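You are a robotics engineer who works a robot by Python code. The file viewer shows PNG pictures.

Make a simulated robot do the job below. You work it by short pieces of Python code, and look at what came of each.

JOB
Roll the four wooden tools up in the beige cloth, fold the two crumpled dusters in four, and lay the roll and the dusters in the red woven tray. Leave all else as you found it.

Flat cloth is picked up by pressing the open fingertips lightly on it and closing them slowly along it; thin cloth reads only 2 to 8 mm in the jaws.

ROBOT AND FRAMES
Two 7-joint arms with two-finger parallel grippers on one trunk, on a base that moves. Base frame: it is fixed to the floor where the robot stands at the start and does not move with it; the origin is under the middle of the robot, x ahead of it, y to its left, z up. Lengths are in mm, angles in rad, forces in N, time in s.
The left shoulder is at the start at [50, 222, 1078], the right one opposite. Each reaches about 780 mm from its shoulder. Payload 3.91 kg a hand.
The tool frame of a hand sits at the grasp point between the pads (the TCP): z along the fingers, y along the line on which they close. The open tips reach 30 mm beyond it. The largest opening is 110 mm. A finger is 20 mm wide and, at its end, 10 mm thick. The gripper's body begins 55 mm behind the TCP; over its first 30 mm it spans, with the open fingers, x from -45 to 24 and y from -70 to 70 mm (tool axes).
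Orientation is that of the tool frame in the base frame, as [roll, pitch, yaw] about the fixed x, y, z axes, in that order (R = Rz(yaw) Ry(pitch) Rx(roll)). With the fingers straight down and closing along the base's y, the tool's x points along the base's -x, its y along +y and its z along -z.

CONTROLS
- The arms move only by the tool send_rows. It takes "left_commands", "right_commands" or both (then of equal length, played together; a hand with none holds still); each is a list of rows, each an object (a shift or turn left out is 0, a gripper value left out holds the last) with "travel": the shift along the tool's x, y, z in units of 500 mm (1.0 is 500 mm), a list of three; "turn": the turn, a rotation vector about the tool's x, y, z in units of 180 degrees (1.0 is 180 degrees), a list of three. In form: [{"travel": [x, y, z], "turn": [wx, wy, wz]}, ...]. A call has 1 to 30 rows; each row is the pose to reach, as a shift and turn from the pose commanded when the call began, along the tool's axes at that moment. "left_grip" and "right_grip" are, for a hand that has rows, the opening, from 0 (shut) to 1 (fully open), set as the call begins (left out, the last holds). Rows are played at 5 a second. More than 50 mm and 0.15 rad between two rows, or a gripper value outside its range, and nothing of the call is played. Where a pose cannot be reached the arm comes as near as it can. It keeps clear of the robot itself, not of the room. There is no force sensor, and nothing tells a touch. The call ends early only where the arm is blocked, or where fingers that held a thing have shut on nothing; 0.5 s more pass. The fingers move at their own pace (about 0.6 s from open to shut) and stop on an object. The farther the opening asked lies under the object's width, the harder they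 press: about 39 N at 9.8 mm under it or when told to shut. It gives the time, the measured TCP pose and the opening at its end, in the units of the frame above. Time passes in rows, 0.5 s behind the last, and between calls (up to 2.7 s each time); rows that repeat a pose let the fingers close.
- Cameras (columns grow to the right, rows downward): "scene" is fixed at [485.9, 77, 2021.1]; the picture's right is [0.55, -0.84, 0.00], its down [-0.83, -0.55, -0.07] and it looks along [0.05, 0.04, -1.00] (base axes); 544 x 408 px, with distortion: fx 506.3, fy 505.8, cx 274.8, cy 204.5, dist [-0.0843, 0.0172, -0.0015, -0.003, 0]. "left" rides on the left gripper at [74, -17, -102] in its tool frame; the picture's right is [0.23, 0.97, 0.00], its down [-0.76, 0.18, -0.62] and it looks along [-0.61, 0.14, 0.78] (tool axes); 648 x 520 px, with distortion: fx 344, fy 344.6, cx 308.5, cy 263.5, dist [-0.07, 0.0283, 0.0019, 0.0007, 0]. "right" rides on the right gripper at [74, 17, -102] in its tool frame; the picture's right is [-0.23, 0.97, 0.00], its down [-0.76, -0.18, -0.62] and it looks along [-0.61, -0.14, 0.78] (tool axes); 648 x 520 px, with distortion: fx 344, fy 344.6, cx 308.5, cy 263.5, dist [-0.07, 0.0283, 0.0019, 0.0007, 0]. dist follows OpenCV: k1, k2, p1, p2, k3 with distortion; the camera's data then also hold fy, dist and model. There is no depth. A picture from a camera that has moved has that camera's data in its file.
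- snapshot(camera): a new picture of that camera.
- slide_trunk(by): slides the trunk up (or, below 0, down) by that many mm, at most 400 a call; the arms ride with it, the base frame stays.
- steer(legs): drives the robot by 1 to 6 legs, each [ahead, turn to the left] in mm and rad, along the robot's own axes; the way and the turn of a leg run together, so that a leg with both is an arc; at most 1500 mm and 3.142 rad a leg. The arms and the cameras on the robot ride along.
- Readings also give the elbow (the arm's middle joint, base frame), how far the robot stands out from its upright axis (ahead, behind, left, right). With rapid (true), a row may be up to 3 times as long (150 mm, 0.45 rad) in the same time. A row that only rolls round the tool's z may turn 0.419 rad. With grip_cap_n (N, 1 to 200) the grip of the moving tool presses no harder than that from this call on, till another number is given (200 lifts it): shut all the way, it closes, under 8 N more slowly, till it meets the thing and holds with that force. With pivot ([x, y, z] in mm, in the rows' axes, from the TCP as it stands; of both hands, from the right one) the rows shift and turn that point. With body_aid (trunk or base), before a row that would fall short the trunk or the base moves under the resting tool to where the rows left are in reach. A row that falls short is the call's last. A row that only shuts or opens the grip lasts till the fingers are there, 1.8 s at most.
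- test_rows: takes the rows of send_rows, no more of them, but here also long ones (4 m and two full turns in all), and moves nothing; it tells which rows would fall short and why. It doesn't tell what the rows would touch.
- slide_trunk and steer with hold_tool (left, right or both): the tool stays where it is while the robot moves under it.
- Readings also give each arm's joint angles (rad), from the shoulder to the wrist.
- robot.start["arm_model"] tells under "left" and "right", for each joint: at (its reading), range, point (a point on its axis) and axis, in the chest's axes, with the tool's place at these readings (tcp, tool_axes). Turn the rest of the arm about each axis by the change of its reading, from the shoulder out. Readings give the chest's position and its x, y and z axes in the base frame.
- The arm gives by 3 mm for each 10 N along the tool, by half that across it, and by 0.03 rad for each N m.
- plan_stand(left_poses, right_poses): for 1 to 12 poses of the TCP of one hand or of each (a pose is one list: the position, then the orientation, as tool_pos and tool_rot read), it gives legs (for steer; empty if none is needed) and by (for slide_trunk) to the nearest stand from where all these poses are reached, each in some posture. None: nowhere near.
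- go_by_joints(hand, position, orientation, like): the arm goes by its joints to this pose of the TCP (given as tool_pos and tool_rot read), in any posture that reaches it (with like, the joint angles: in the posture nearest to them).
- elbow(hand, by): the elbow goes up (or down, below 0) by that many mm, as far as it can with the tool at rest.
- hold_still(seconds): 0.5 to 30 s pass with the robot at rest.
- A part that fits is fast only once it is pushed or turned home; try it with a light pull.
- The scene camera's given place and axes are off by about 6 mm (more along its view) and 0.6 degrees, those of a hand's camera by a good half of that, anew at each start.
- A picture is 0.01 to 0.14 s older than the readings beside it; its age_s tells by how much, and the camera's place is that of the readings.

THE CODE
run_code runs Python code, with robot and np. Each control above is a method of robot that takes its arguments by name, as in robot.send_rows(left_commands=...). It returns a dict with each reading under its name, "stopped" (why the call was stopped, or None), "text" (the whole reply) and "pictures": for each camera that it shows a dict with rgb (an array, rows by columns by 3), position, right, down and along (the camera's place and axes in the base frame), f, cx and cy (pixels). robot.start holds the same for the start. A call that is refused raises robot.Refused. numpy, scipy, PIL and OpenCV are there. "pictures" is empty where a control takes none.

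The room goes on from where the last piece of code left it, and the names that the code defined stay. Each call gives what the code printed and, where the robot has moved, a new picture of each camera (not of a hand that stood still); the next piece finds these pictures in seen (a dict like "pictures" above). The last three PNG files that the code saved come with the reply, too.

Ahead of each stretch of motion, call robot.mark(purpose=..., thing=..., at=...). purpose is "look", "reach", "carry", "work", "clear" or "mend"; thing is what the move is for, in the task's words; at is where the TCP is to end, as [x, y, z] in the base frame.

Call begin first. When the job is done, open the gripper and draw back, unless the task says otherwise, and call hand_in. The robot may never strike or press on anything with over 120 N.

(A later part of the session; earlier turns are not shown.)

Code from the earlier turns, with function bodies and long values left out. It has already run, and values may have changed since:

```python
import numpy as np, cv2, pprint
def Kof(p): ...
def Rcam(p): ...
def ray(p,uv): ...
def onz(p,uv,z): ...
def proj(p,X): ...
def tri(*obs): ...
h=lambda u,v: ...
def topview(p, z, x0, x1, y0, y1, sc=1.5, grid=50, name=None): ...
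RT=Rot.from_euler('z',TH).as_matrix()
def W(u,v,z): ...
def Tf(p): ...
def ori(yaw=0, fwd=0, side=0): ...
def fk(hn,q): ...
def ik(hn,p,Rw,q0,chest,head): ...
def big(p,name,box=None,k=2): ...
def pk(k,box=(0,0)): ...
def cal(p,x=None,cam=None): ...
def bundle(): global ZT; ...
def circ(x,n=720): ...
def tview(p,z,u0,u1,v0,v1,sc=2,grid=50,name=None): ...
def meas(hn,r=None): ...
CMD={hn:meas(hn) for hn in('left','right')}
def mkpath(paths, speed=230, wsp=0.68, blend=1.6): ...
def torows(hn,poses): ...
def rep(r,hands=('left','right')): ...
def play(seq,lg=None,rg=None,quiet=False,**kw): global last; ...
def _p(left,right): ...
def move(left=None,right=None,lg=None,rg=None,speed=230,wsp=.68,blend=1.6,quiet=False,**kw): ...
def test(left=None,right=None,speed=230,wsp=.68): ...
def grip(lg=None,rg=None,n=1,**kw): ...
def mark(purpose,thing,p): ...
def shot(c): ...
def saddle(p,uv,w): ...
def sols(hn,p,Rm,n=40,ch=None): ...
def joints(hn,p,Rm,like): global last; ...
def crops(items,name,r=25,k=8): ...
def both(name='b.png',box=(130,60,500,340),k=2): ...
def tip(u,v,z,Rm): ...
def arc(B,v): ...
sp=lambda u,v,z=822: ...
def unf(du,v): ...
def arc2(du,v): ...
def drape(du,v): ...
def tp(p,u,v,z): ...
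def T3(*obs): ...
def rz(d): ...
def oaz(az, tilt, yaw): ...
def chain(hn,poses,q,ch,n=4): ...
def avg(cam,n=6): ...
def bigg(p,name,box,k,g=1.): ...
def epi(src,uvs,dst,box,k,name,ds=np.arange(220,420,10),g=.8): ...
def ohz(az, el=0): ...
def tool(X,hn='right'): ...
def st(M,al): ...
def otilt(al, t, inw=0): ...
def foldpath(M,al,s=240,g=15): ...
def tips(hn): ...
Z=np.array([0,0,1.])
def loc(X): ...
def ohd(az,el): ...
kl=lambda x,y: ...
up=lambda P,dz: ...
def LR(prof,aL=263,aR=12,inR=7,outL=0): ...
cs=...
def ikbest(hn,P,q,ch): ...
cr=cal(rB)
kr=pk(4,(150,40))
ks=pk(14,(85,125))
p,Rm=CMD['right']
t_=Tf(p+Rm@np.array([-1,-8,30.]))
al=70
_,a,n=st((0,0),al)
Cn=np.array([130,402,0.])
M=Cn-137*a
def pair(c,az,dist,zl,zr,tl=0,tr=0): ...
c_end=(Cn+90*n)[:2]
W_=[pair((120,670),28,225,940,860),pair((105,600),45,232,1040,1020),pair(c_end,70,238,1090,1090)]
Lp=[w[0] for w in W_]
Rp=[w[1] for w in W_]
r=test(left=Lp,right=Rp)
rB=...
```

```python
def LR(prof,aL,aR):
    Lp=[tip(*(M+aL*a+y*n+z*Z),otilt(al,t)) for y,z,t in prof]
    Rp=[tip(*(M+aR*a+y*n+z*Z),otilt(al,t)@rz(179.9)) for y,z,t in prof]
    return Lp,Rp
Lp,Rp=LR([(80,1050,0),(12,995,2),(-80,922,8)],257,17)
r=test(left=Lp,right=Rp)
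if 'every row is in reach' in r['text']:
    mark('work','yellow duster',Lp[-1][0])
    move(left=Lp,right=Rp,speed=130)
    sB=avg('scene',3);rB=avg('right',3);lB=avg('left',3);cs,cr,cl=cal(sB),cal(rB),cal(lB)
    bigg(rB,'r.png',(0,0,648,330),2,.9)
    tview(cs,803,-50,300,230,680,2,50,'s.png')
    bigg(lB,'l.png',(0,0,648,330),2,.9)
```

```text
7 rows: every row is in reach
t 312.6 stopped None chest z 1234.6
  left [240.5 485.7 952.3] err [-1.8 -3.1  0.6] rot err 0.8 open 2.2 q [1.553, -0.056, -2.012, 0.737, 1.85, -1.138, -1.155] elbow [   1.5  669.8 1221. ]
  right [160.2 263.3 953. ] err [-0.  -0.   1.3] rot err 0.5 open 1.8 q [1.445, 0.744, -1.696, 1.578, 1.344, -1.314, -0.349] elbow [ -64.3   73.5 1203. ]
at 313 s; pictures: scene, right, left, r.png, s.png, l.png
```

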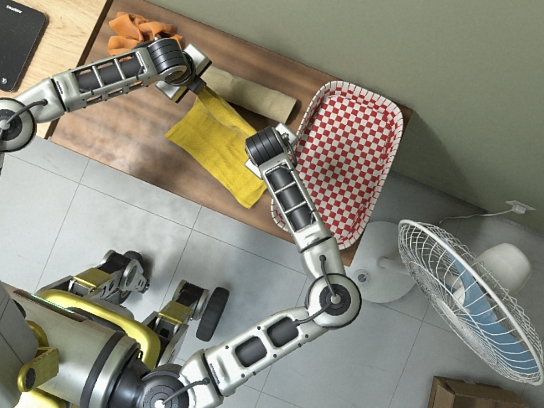

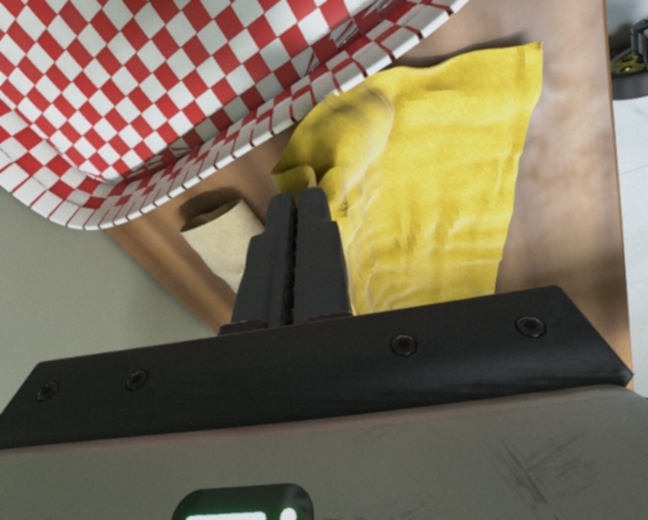

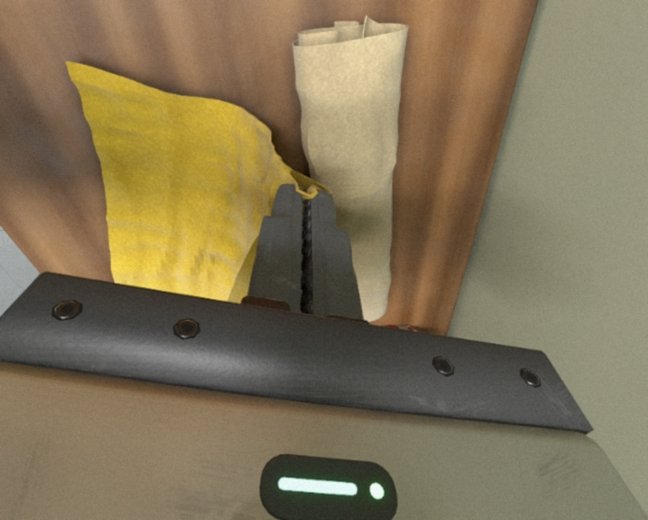

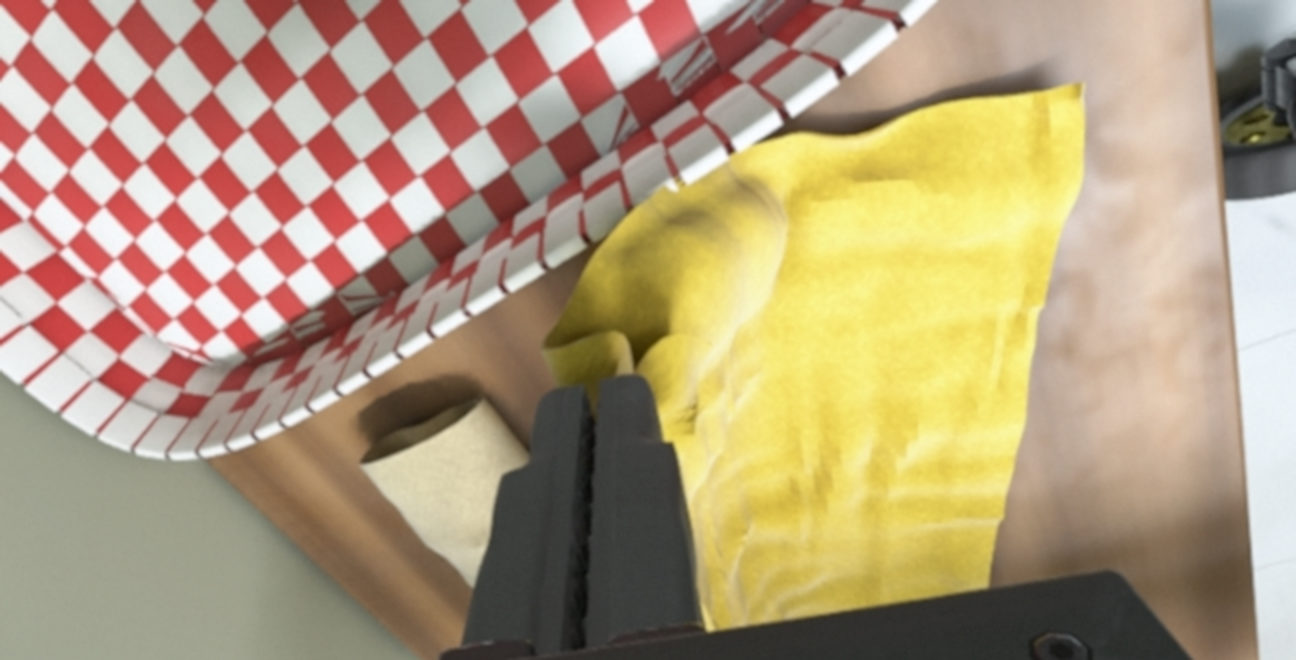

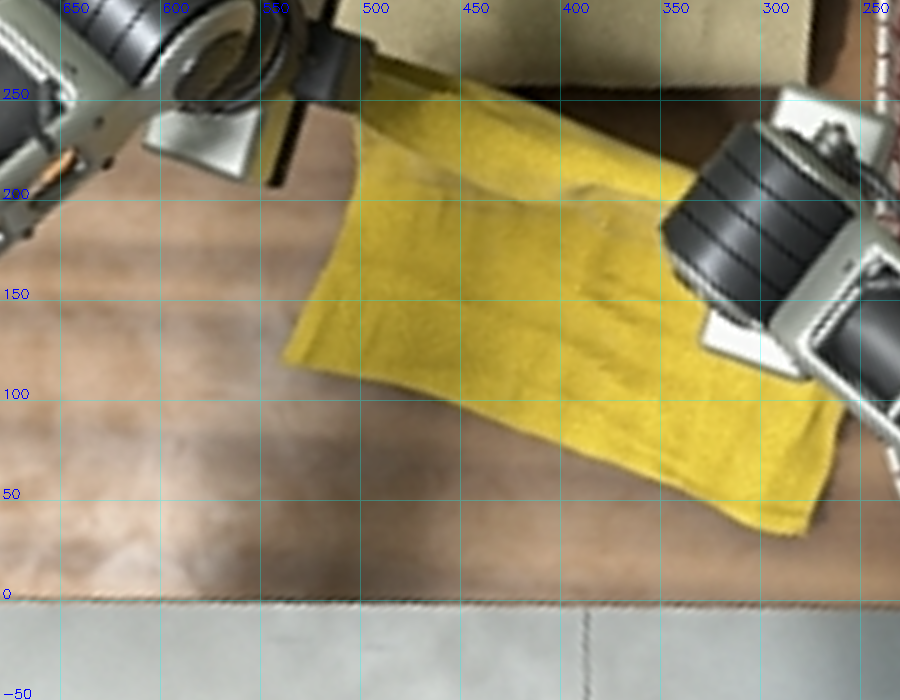

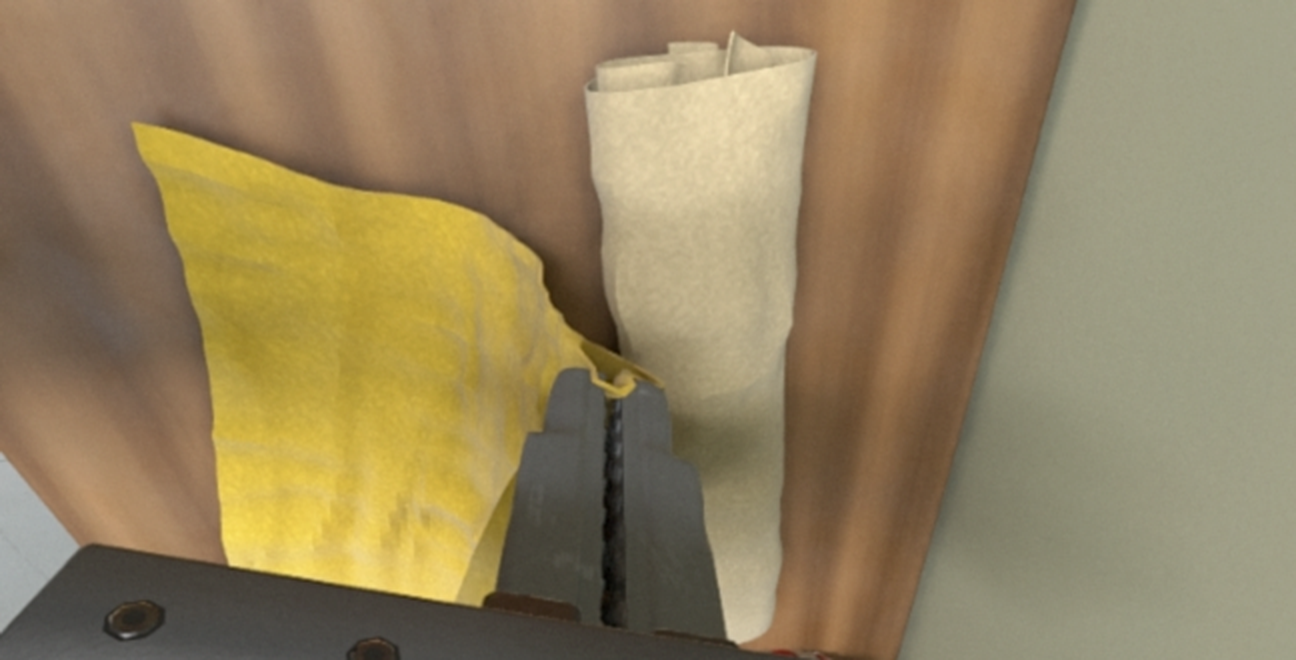

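```python
k2=pk(2)
print('left',[loc(Tf(onz(cl,k2(*p),803)))[:2].tolist() for p in[(132,123),(185,260),(212,400),(228,565),(240,153),(340,187),(440,198)]])
print('right',[loc(Tf(onz(cr,k2(*p),803)))[:2].tolist() for p in[(1084,84),(1080,175),(1040,310),(1020,440),(990,588),(950,100),(850,135)]])
print('scene',[loc([u_,v_,803])[:2].tolist() for u_,v_ in[(119,540),(108,480),(83,400),(52,330),(33,278),(80,263),(180,510)]])
print(loc(tips('left')),loc(tips('right')))
```

```text
left [[264.1, 58.5], [223.6, 48.9], [168.9, 46.3], [79.9, 49.9], [261.3, 28.3], [256.5, -1.9], [259.0, -33.9]]
right [[-9.0, 53.0], [16.4, 56.2], [59.9, 50.6], [114.1, 50.8], [196.4, 48.6], [-11.5, 16.5], [-7.0, -12.5]]
scene [[262.9, 57.5], [202.8, 47.4], [119.0, 43.5], [42.7, 48.7], [-12.7, 48.7], [-10.7, -0.6], [255.6, -10.0]]
[257. -80. 922.] [ 17. -80. 922.]
at 313 s; pictures: none, as the robot has not moved
```

```python
Lp=[tip(*(M+aa*a+y*n+z*Z),otilt(al,t)) for aa,y,z,t in[(250,-35,900,10),(243,2,860,12),(239,22,825,12),(239,26,808,12)]]
Rp=[tip(*(M+aa*a+y*n+z*Z),otilt(al,t)@rz(179.9)) for aa,y,z,t in[(15,-40,895,10),(8,-10,855,12),(4,7,823,12),(4,11,808,12)]]
r=test(left=Lp,right=Rp)
if 'every row is in reach' in r['text']:
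    mark('work','yellow duster',Lp[-1][0])
    move(left=Lp,right=Rp,speed=[110,110,90,60])
    sB=avg('scene',3);rB=avg('right',3);lB=avg('left',3);cs,cr,cl=cal(sB),cal(rB),cal(lB)
    bigg(rB,'r.png',(100,60,500,330),3,.9)
    tview(cs,803,-50,300,230,680,2,50,'s.png')
    bigg(lB,'l.png',(150,60,550,330),3,.9)
```

```text
6 rows: every row is in reach
t 315.2 stopped None chest z 1231.9
  left [133.2 506.9 838.2] err [-1.4 -2.   0.9] rot err 0.5 open 2.0 q [1.461, 0.168, -2.154, 1.365, 1.374, -0.833, -0.56] elbow [  -1.7  737.6 1189. ]
  right [ 68.5 282.5 838.4] err [ 0.2 -0.5  1.1] rot err 0.3 open 1.8 q [1.227, 0.78, -1.857, 1.831, 0.937, -1.145, 0.042] elbow [ -85.4   64.3 1151. ]
at 315 s; pictures: scene, right, left, r.png, s.png, l.png
```

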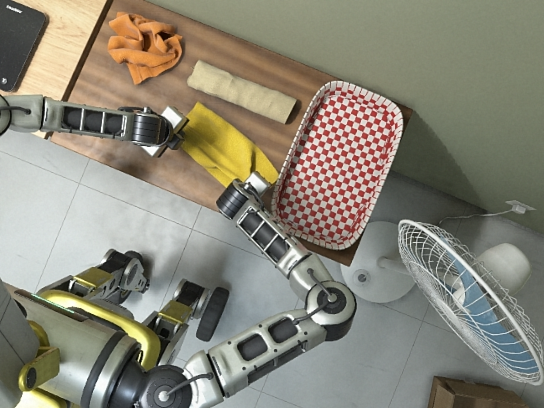

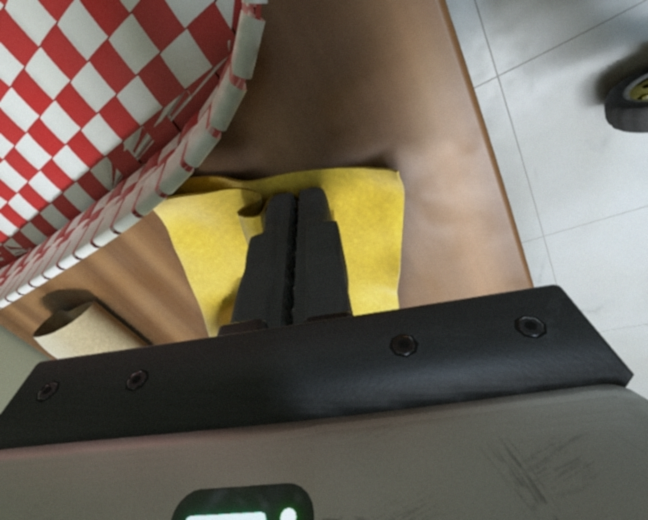

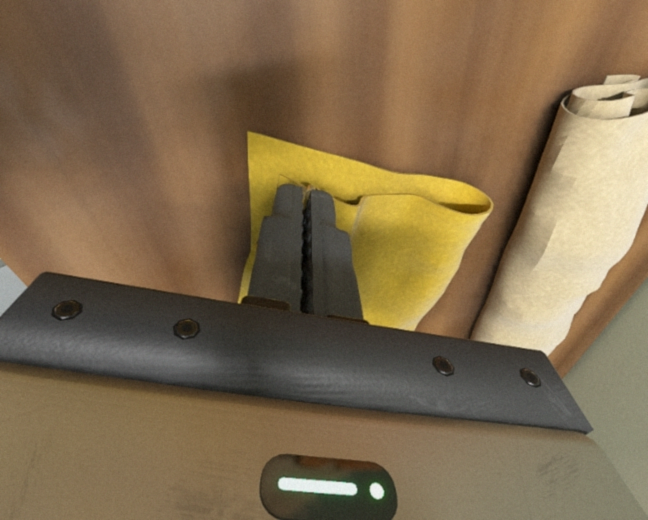

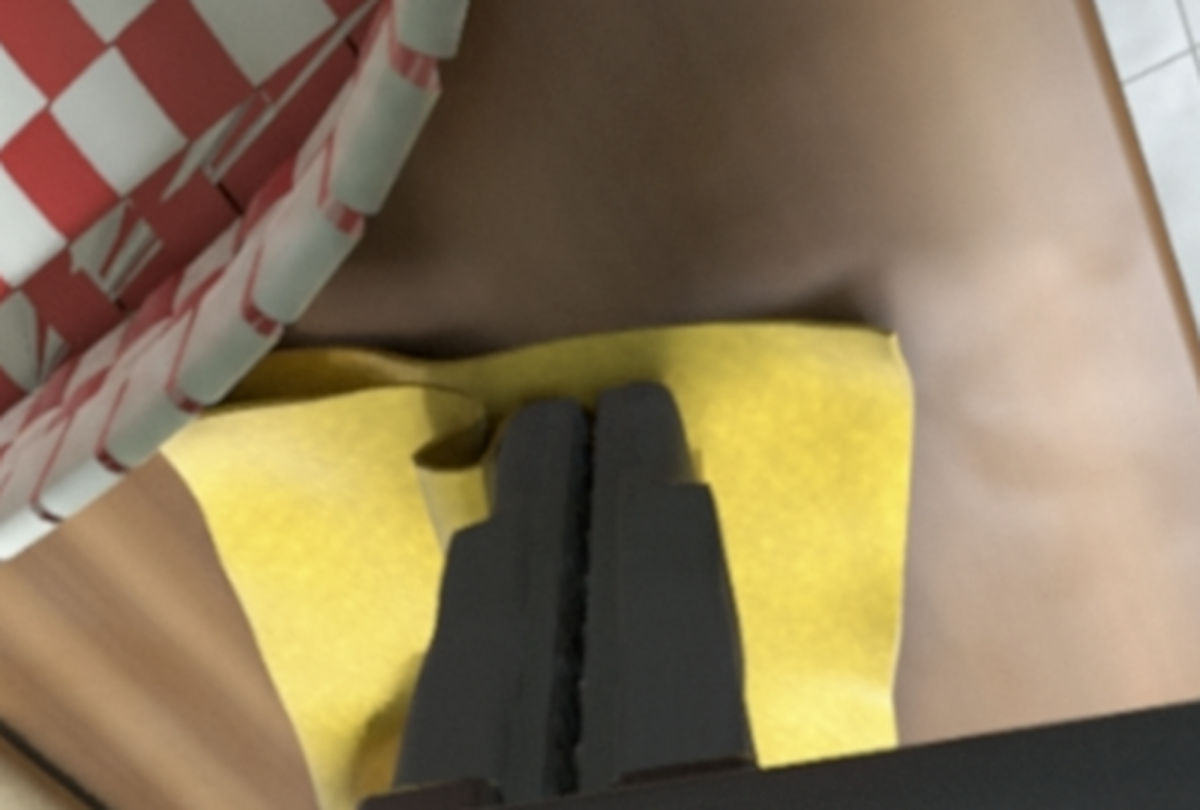

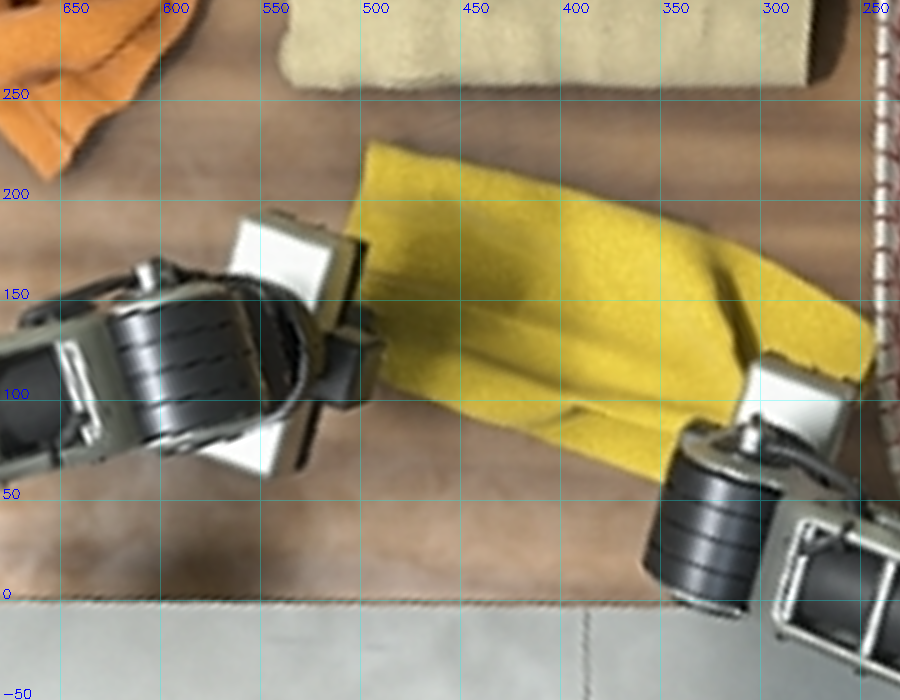

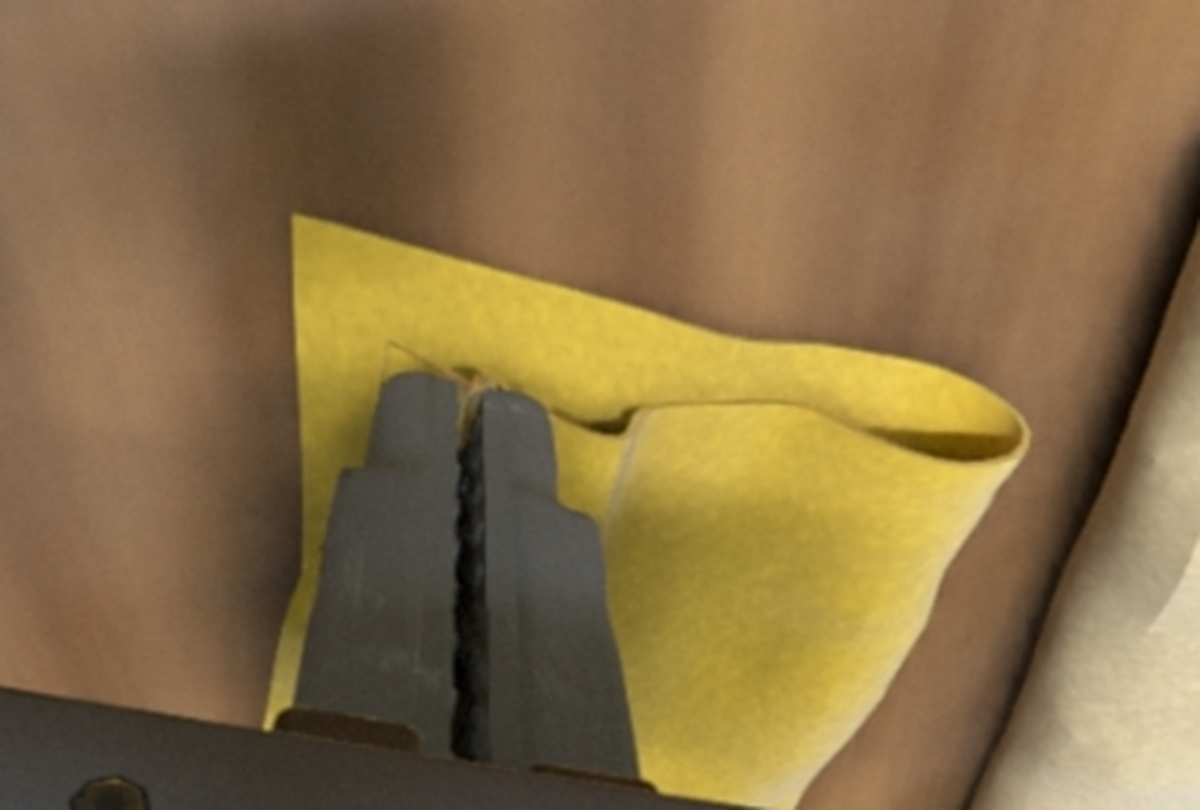

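```python
Lp=[tip(*(M+245*a+34*n+808*Z),otilt(al,10))];Rp=[tip(*(M+10*a+30*n+809*Z),otilt(al,10)@rz(179.9))]
move(left=Lp,right=Rp,speed=50,blend=1.)
rB=avg('right',3);lB=avg('left',3)
bigg(rB,'r.png',(100,60,500,330),3,.9);bigg(lB,'l.png',(150,60,550,330),3,.9)
```

```text
t 316.3 stopped None chest z 1231.8
  left [128.4 514.9 837.9] err [-1.7 -2.   0.4] rot err 0.5 open 2.0 q [1.463, 0.187, -2.149, 1.377, 1.405, -0.853, -0.592] elbow [  -1.8  742.7 1189. ]
  right [ 53.6 294.6 839.1] err [ 0.1 -0.1  0.6] rot err 0.2 open 1.8 q [1.218, 0.768, -1.85, 1.864, 0.958, -1.171, 0.07] elbow [ -83.9   66.9 1148. ]
at 316 s; pictures: scene, right, left, r.png, l.png
```

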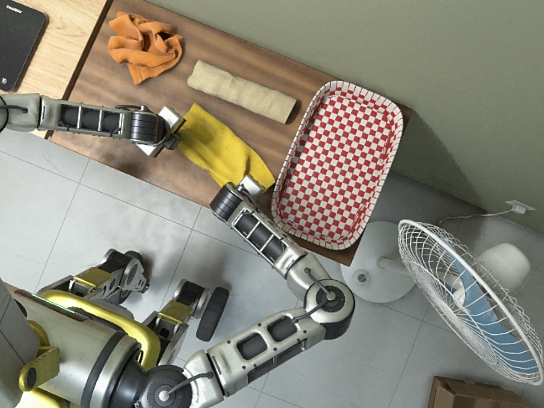

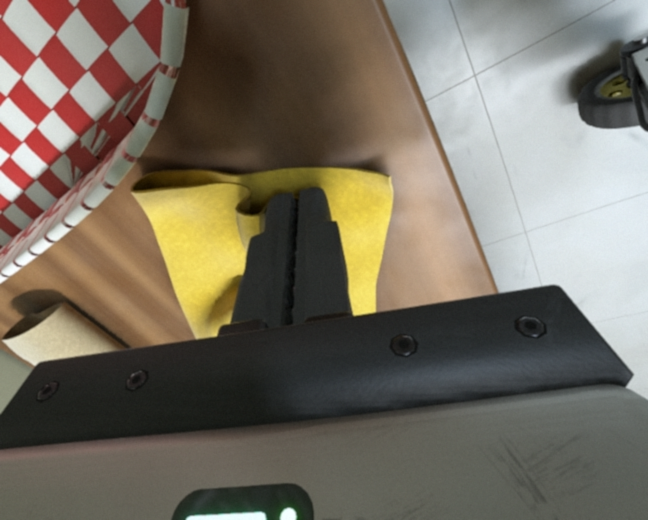

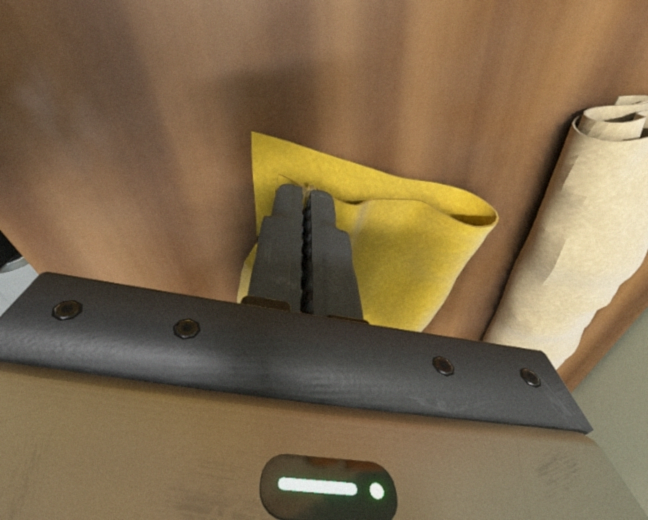

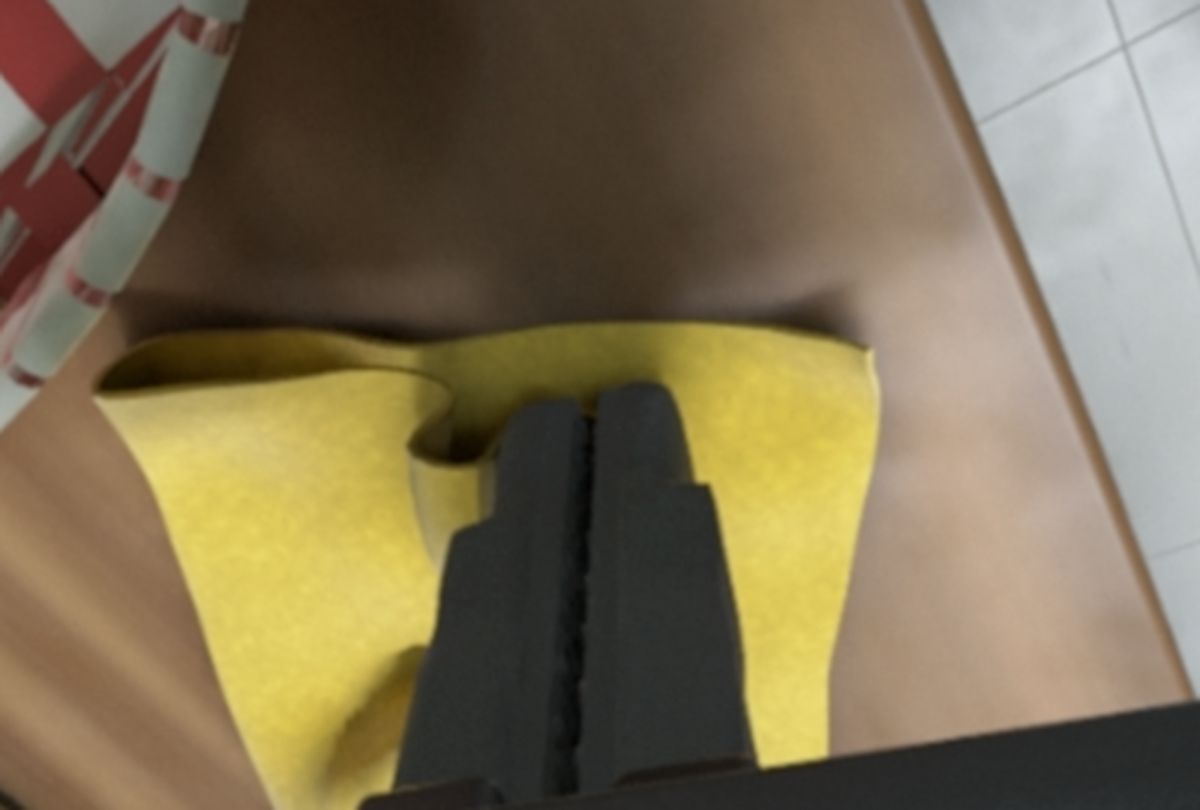

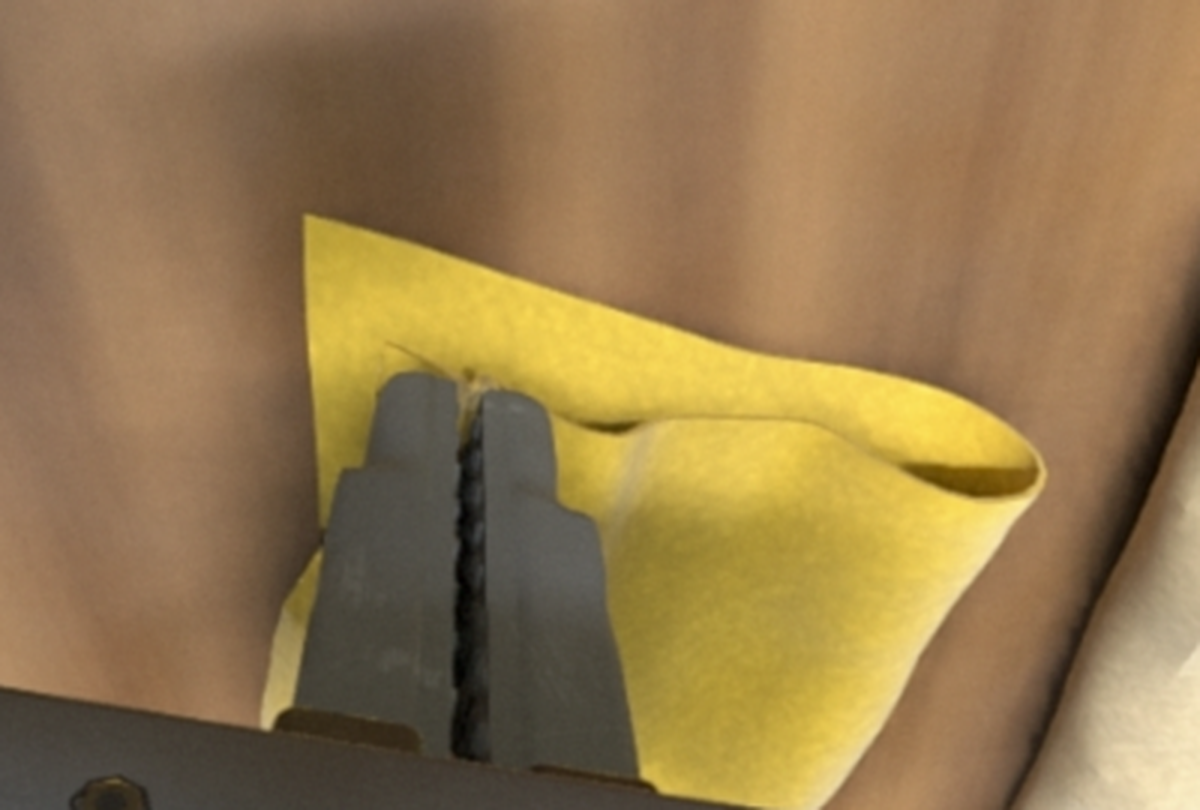

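```python
pL,RL=CMD['left'];pR,RR=CMD['right'];nb=RT@n
Lp=[(pL+[0,0,2],RL),(pL+[0,0,25]+2*nb,RL),(pL+[0,0,60]+2*nb,RL)]
Rp=[(pR+[0,0,2],RR),(pR+[0,0,25]+8*nb,RR),(pR+[0,0,60]+10*nb,RR)]
mark('clear','yellow duster',Lp[-1][0])
move(left=Lp,right=Rp,lg=22,rg=22,speed=[4,60,140])
sB=avg('scene',3);rB=avg('right',3);lB=avg('left',3);cs,cr,cl=cal(sB),cal(rB),cal(lB)
bigg(rB,'r.png',(100,60,500,330),3,.9)
tview(cs,803,-50,300,230,680,2,50,'s.png')
bigg(lB,'l.png',(150,60,550,330),3,.9)
```

```text
t 318.7 stopped None chest z 1232.0
  left [128.1 517.6 897.4] err [-0.2  0.  -0.1] rot err 0.2 open 22.0 q [1.587, 0.244, -2.098, 1.51, 1.457, -0.948, -0.579] elbow [  -1.5  760.  1227. ]
  right [ 44.1 297.6 898.4] err [ 0.  -0.5 -0.1] rot err 0.3 open 21.8 q [1.335, 0.827, -1.819, 2.023, 1.051, -1.286, 0.093] elbow [ -86.3   54.3 1177. ]
at 319 s; pictures: scene, right, left, r.png, s.png, l.png
```

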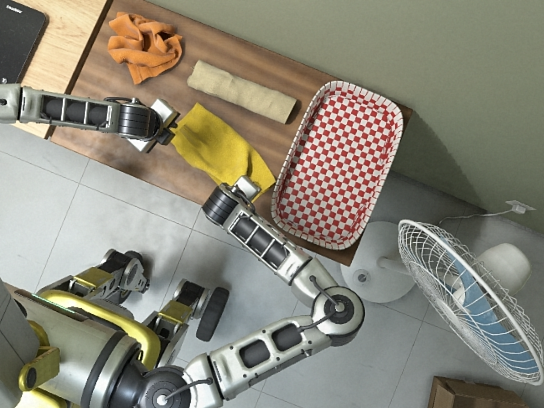

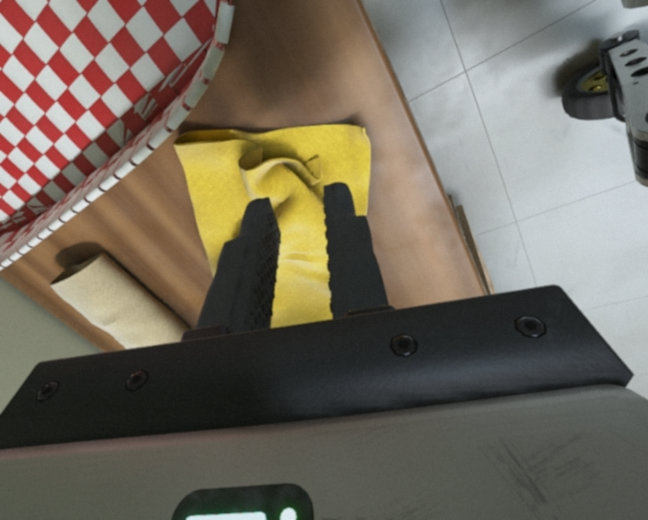

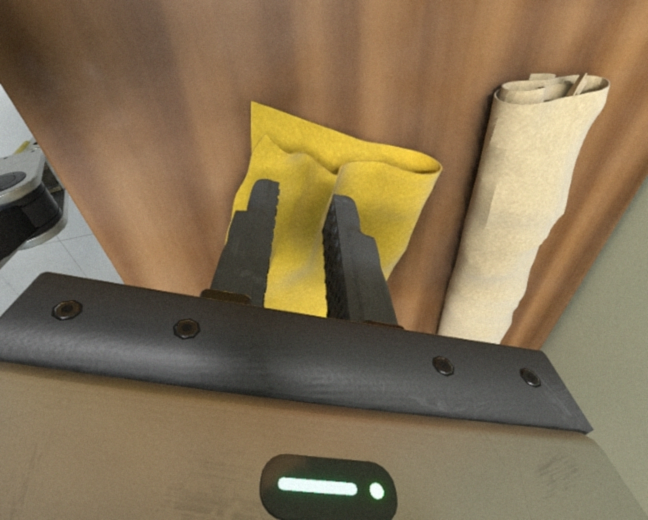

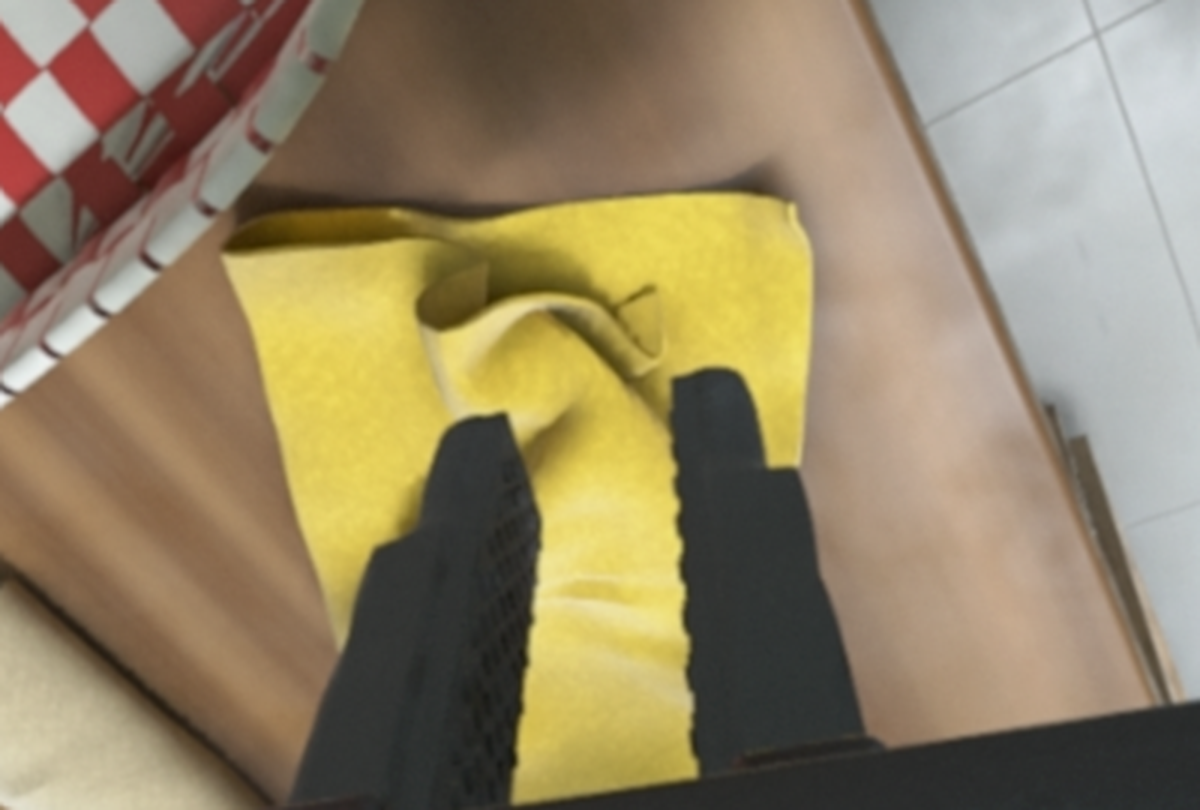

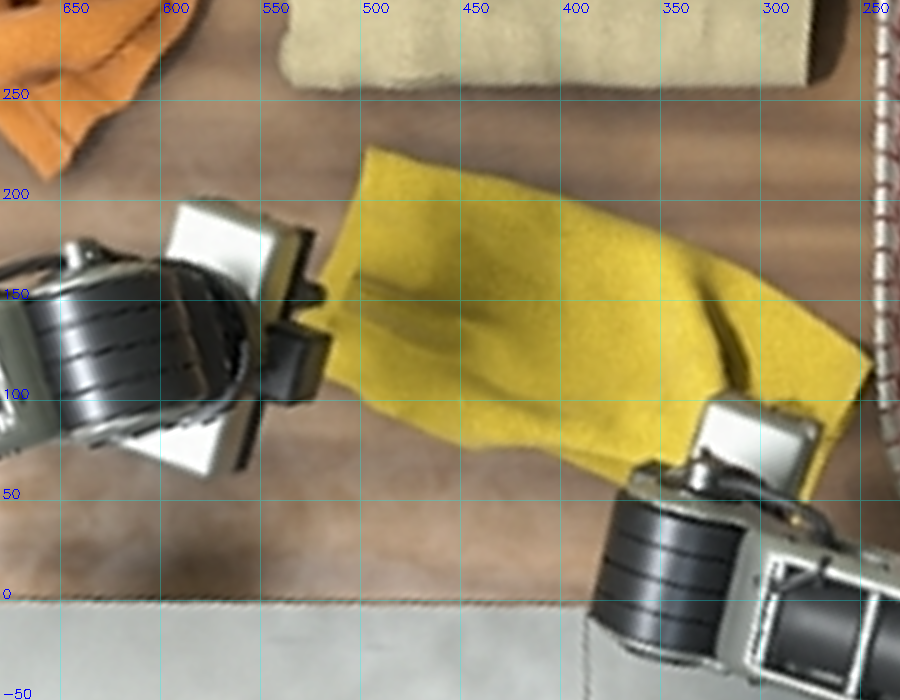

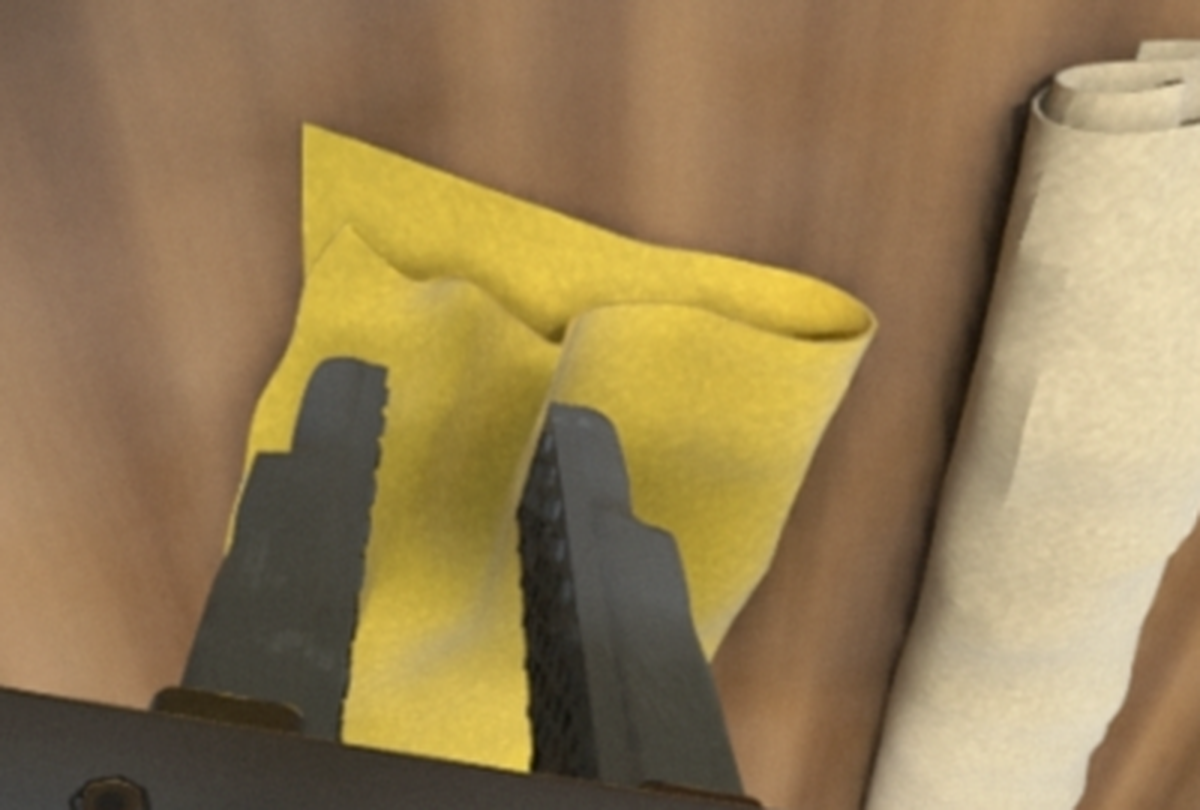

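```python
rB=avg('right',8);cr=cal(rB);bigg(rB,'r.png',(215,110,385,240),8,1.5)
k3=pk(3,(100,60))
for nm,p,z in[('tip',(655,287),805),('curl',(650,372),818),('hump',(540,300),812),('back',(420,312),818),('fold',(490,255),805),('bottom corner',(795,203),808),('bottom edge',(800,460),803),('loop',(222,250),812),('bottom side',(600,200),803)]:
    print(nm,loc(Tf(onz(cr,k3(*p),z))))
k3=pk(3,(150,60))
for nm,p,z in[('top corner',(350,226),805),('bottom corner',(304,123),803),('loop',(877,322),812),('top edge',(450,280),805),('top edge',(670,305),805),('bottom side',(640,243),803),('ridge',(560,340),815)]:
    print(nm,loc(Tf(onz(cl,k3(*p),z))))
```

```text
tip [ 10.1  38.8 805. ]
curl [ 21.4  37.5 818. ]
hump [  6.5  18.  812. ]
back [  2.9  -3.9 818. ]
fold [ -1.3   8.  805. ]
bottom corner [ -2.7  67.4 808. ]
bottom edge [ 53.   61.3 803. ]
loop [-13.8 -43.4 812. ]
bottom side [ -7.4  31.5 803. ]
top corner [252.8  49.5 805. ]
bottom corner [268.9  60.2 803. ]
loop [255.  -61.4 812. ]
top edge [245.6  28.6 805. ]
top edge [248.1 -18.  805. ]
bottom side [258.8  -8.  803. ]
ridge [241.1   6.8 815. ]
at 319 s; pictures: r.png
```

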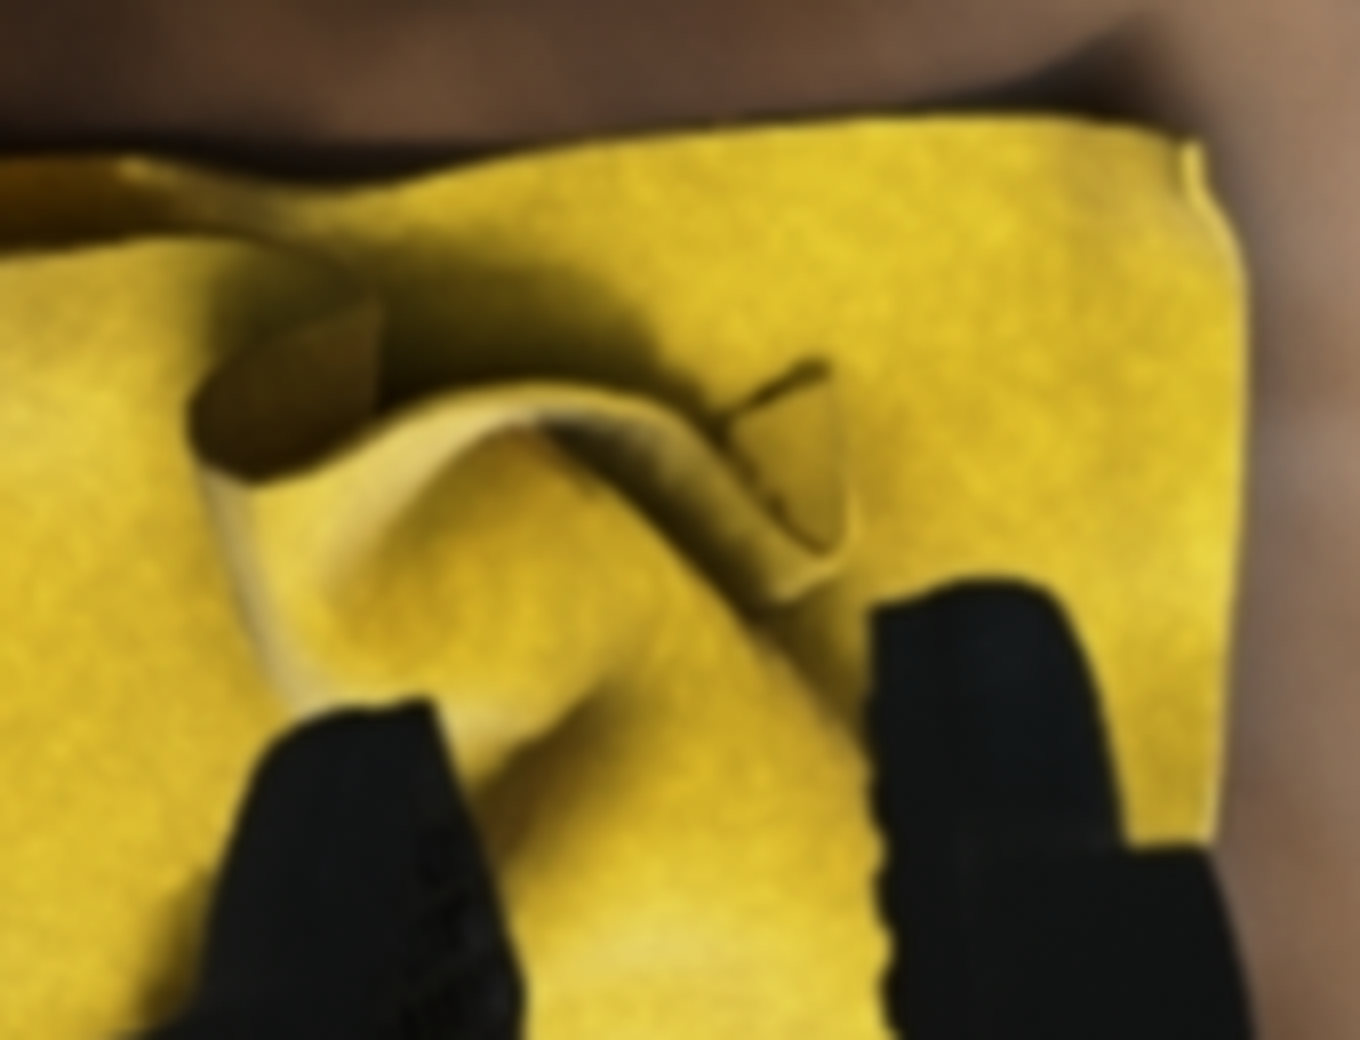

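```python
Rs=otilt(al,2.0)@rz(179.9)
def sp(w,z0=802.6,aa=17): return tip(*(M+aa*a+(-21+w/2)*n+(z0+w/2*np.sin(np.radians(2.)))*Z),Rs)
print('outer finger higher by',(RT.T@Rs)[:,1],n)
mark('mend','yellow duster',sp(0)[0])
move(right=[sp(0,835),sp(0,808),sp(0)],rg=0,speed=[130,90,25],grip_cap_n=15)
rB=avg('right',2);bigg(rB,'r0.png',(100,60,500,330),3,1.2)
```

```text
outer finger higher by [-0.9  0.3 -0. ] [-0.9  0.3  0. ]
t 320.6 stopped None chest z 1232.1
  right [108.  281.5 832.7] err [ 0.3 -0.9  0.1] rot err 0.2 open 0.0 q [1.227, 0.689, -1.78, 1.538, 1.255, -1.136, -0.271] elbow [ -67.9   86.4 1147. ]
at 321 s; pictures: scene, right, r0.png
```

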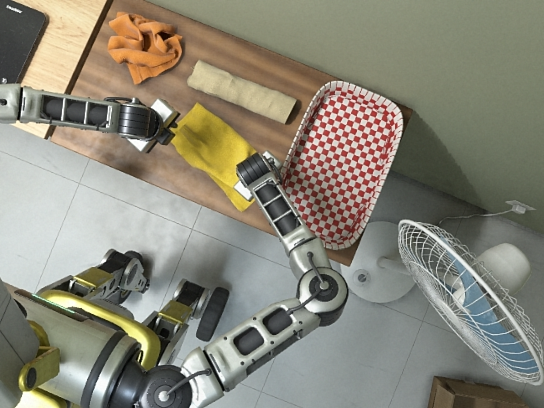

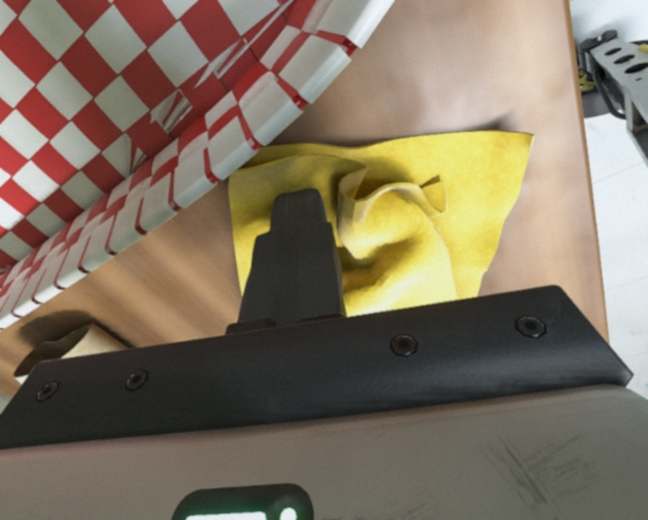

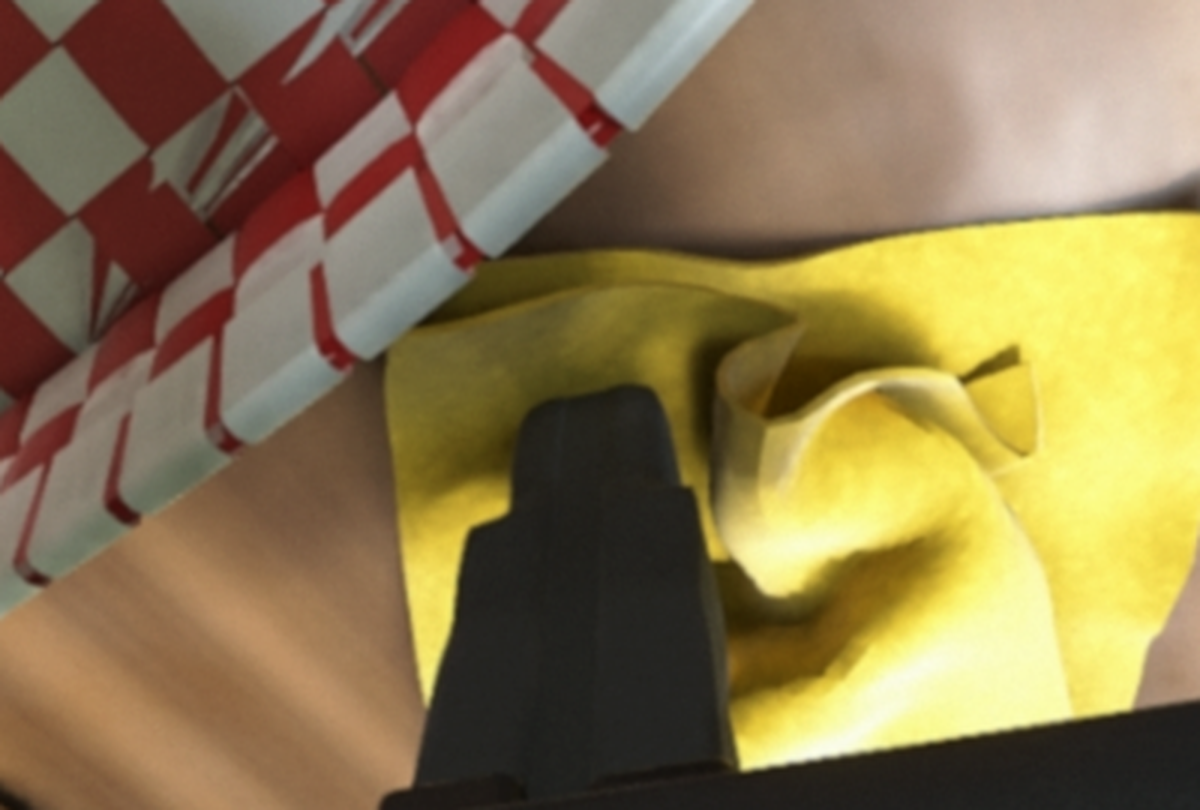

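```python
Rs=otilt(al,-2.0)@rz(179.9)
def sp(w,z0=801.0,aa=17): return tip(*(M+aa*a+(-21+w/2)*n+(z0+w/2*np.sin(np.radians(2.)))*Z),Rs)
move(right=[sp(0)],speed=25,blend=1.)
for w in(28,56):
    play({'right':[sp(w)]},rg=w)
rB=avg('right',2);bigg(rB,'r0.png',(100,60,560,330),3,1.2)
```

```text
t 321.2 stopped None chest z 1232.1
  right [110.1 280.9 832.3] err [ 0.4 -0.8  1.3] rot err 0.2 open 0.0 q [1.222, 0.672, -1.758, 1.468, 1.351, -1.159, -0.36] elbow [ -66.2   90.1 1145.1]
t 321.9 stopped None chest z 1232.4
  right [ 96.9 285.8 832.7] err [ 0.4 -0.6  1.2] rot err 0.3 open 28.0 q [1.234, 0.686, -1.791, 1.532, 1.335, -1.145, -0.304] elbow [ -66.9   86.2 1148. ]
t 322.7 stopped None chest z 1232.4
  right [ 84.4 290.5 833.2] err [ 1.  -0.8  1.2] rot err 0.3 open 56.0 q [1.23, 0.698, -1.796, 1.587, 1.311, -1.154, -0.255] elbow [ -69.5   83.6 1148. ]
at 323 s; pictures: scene, right, r0.png
```

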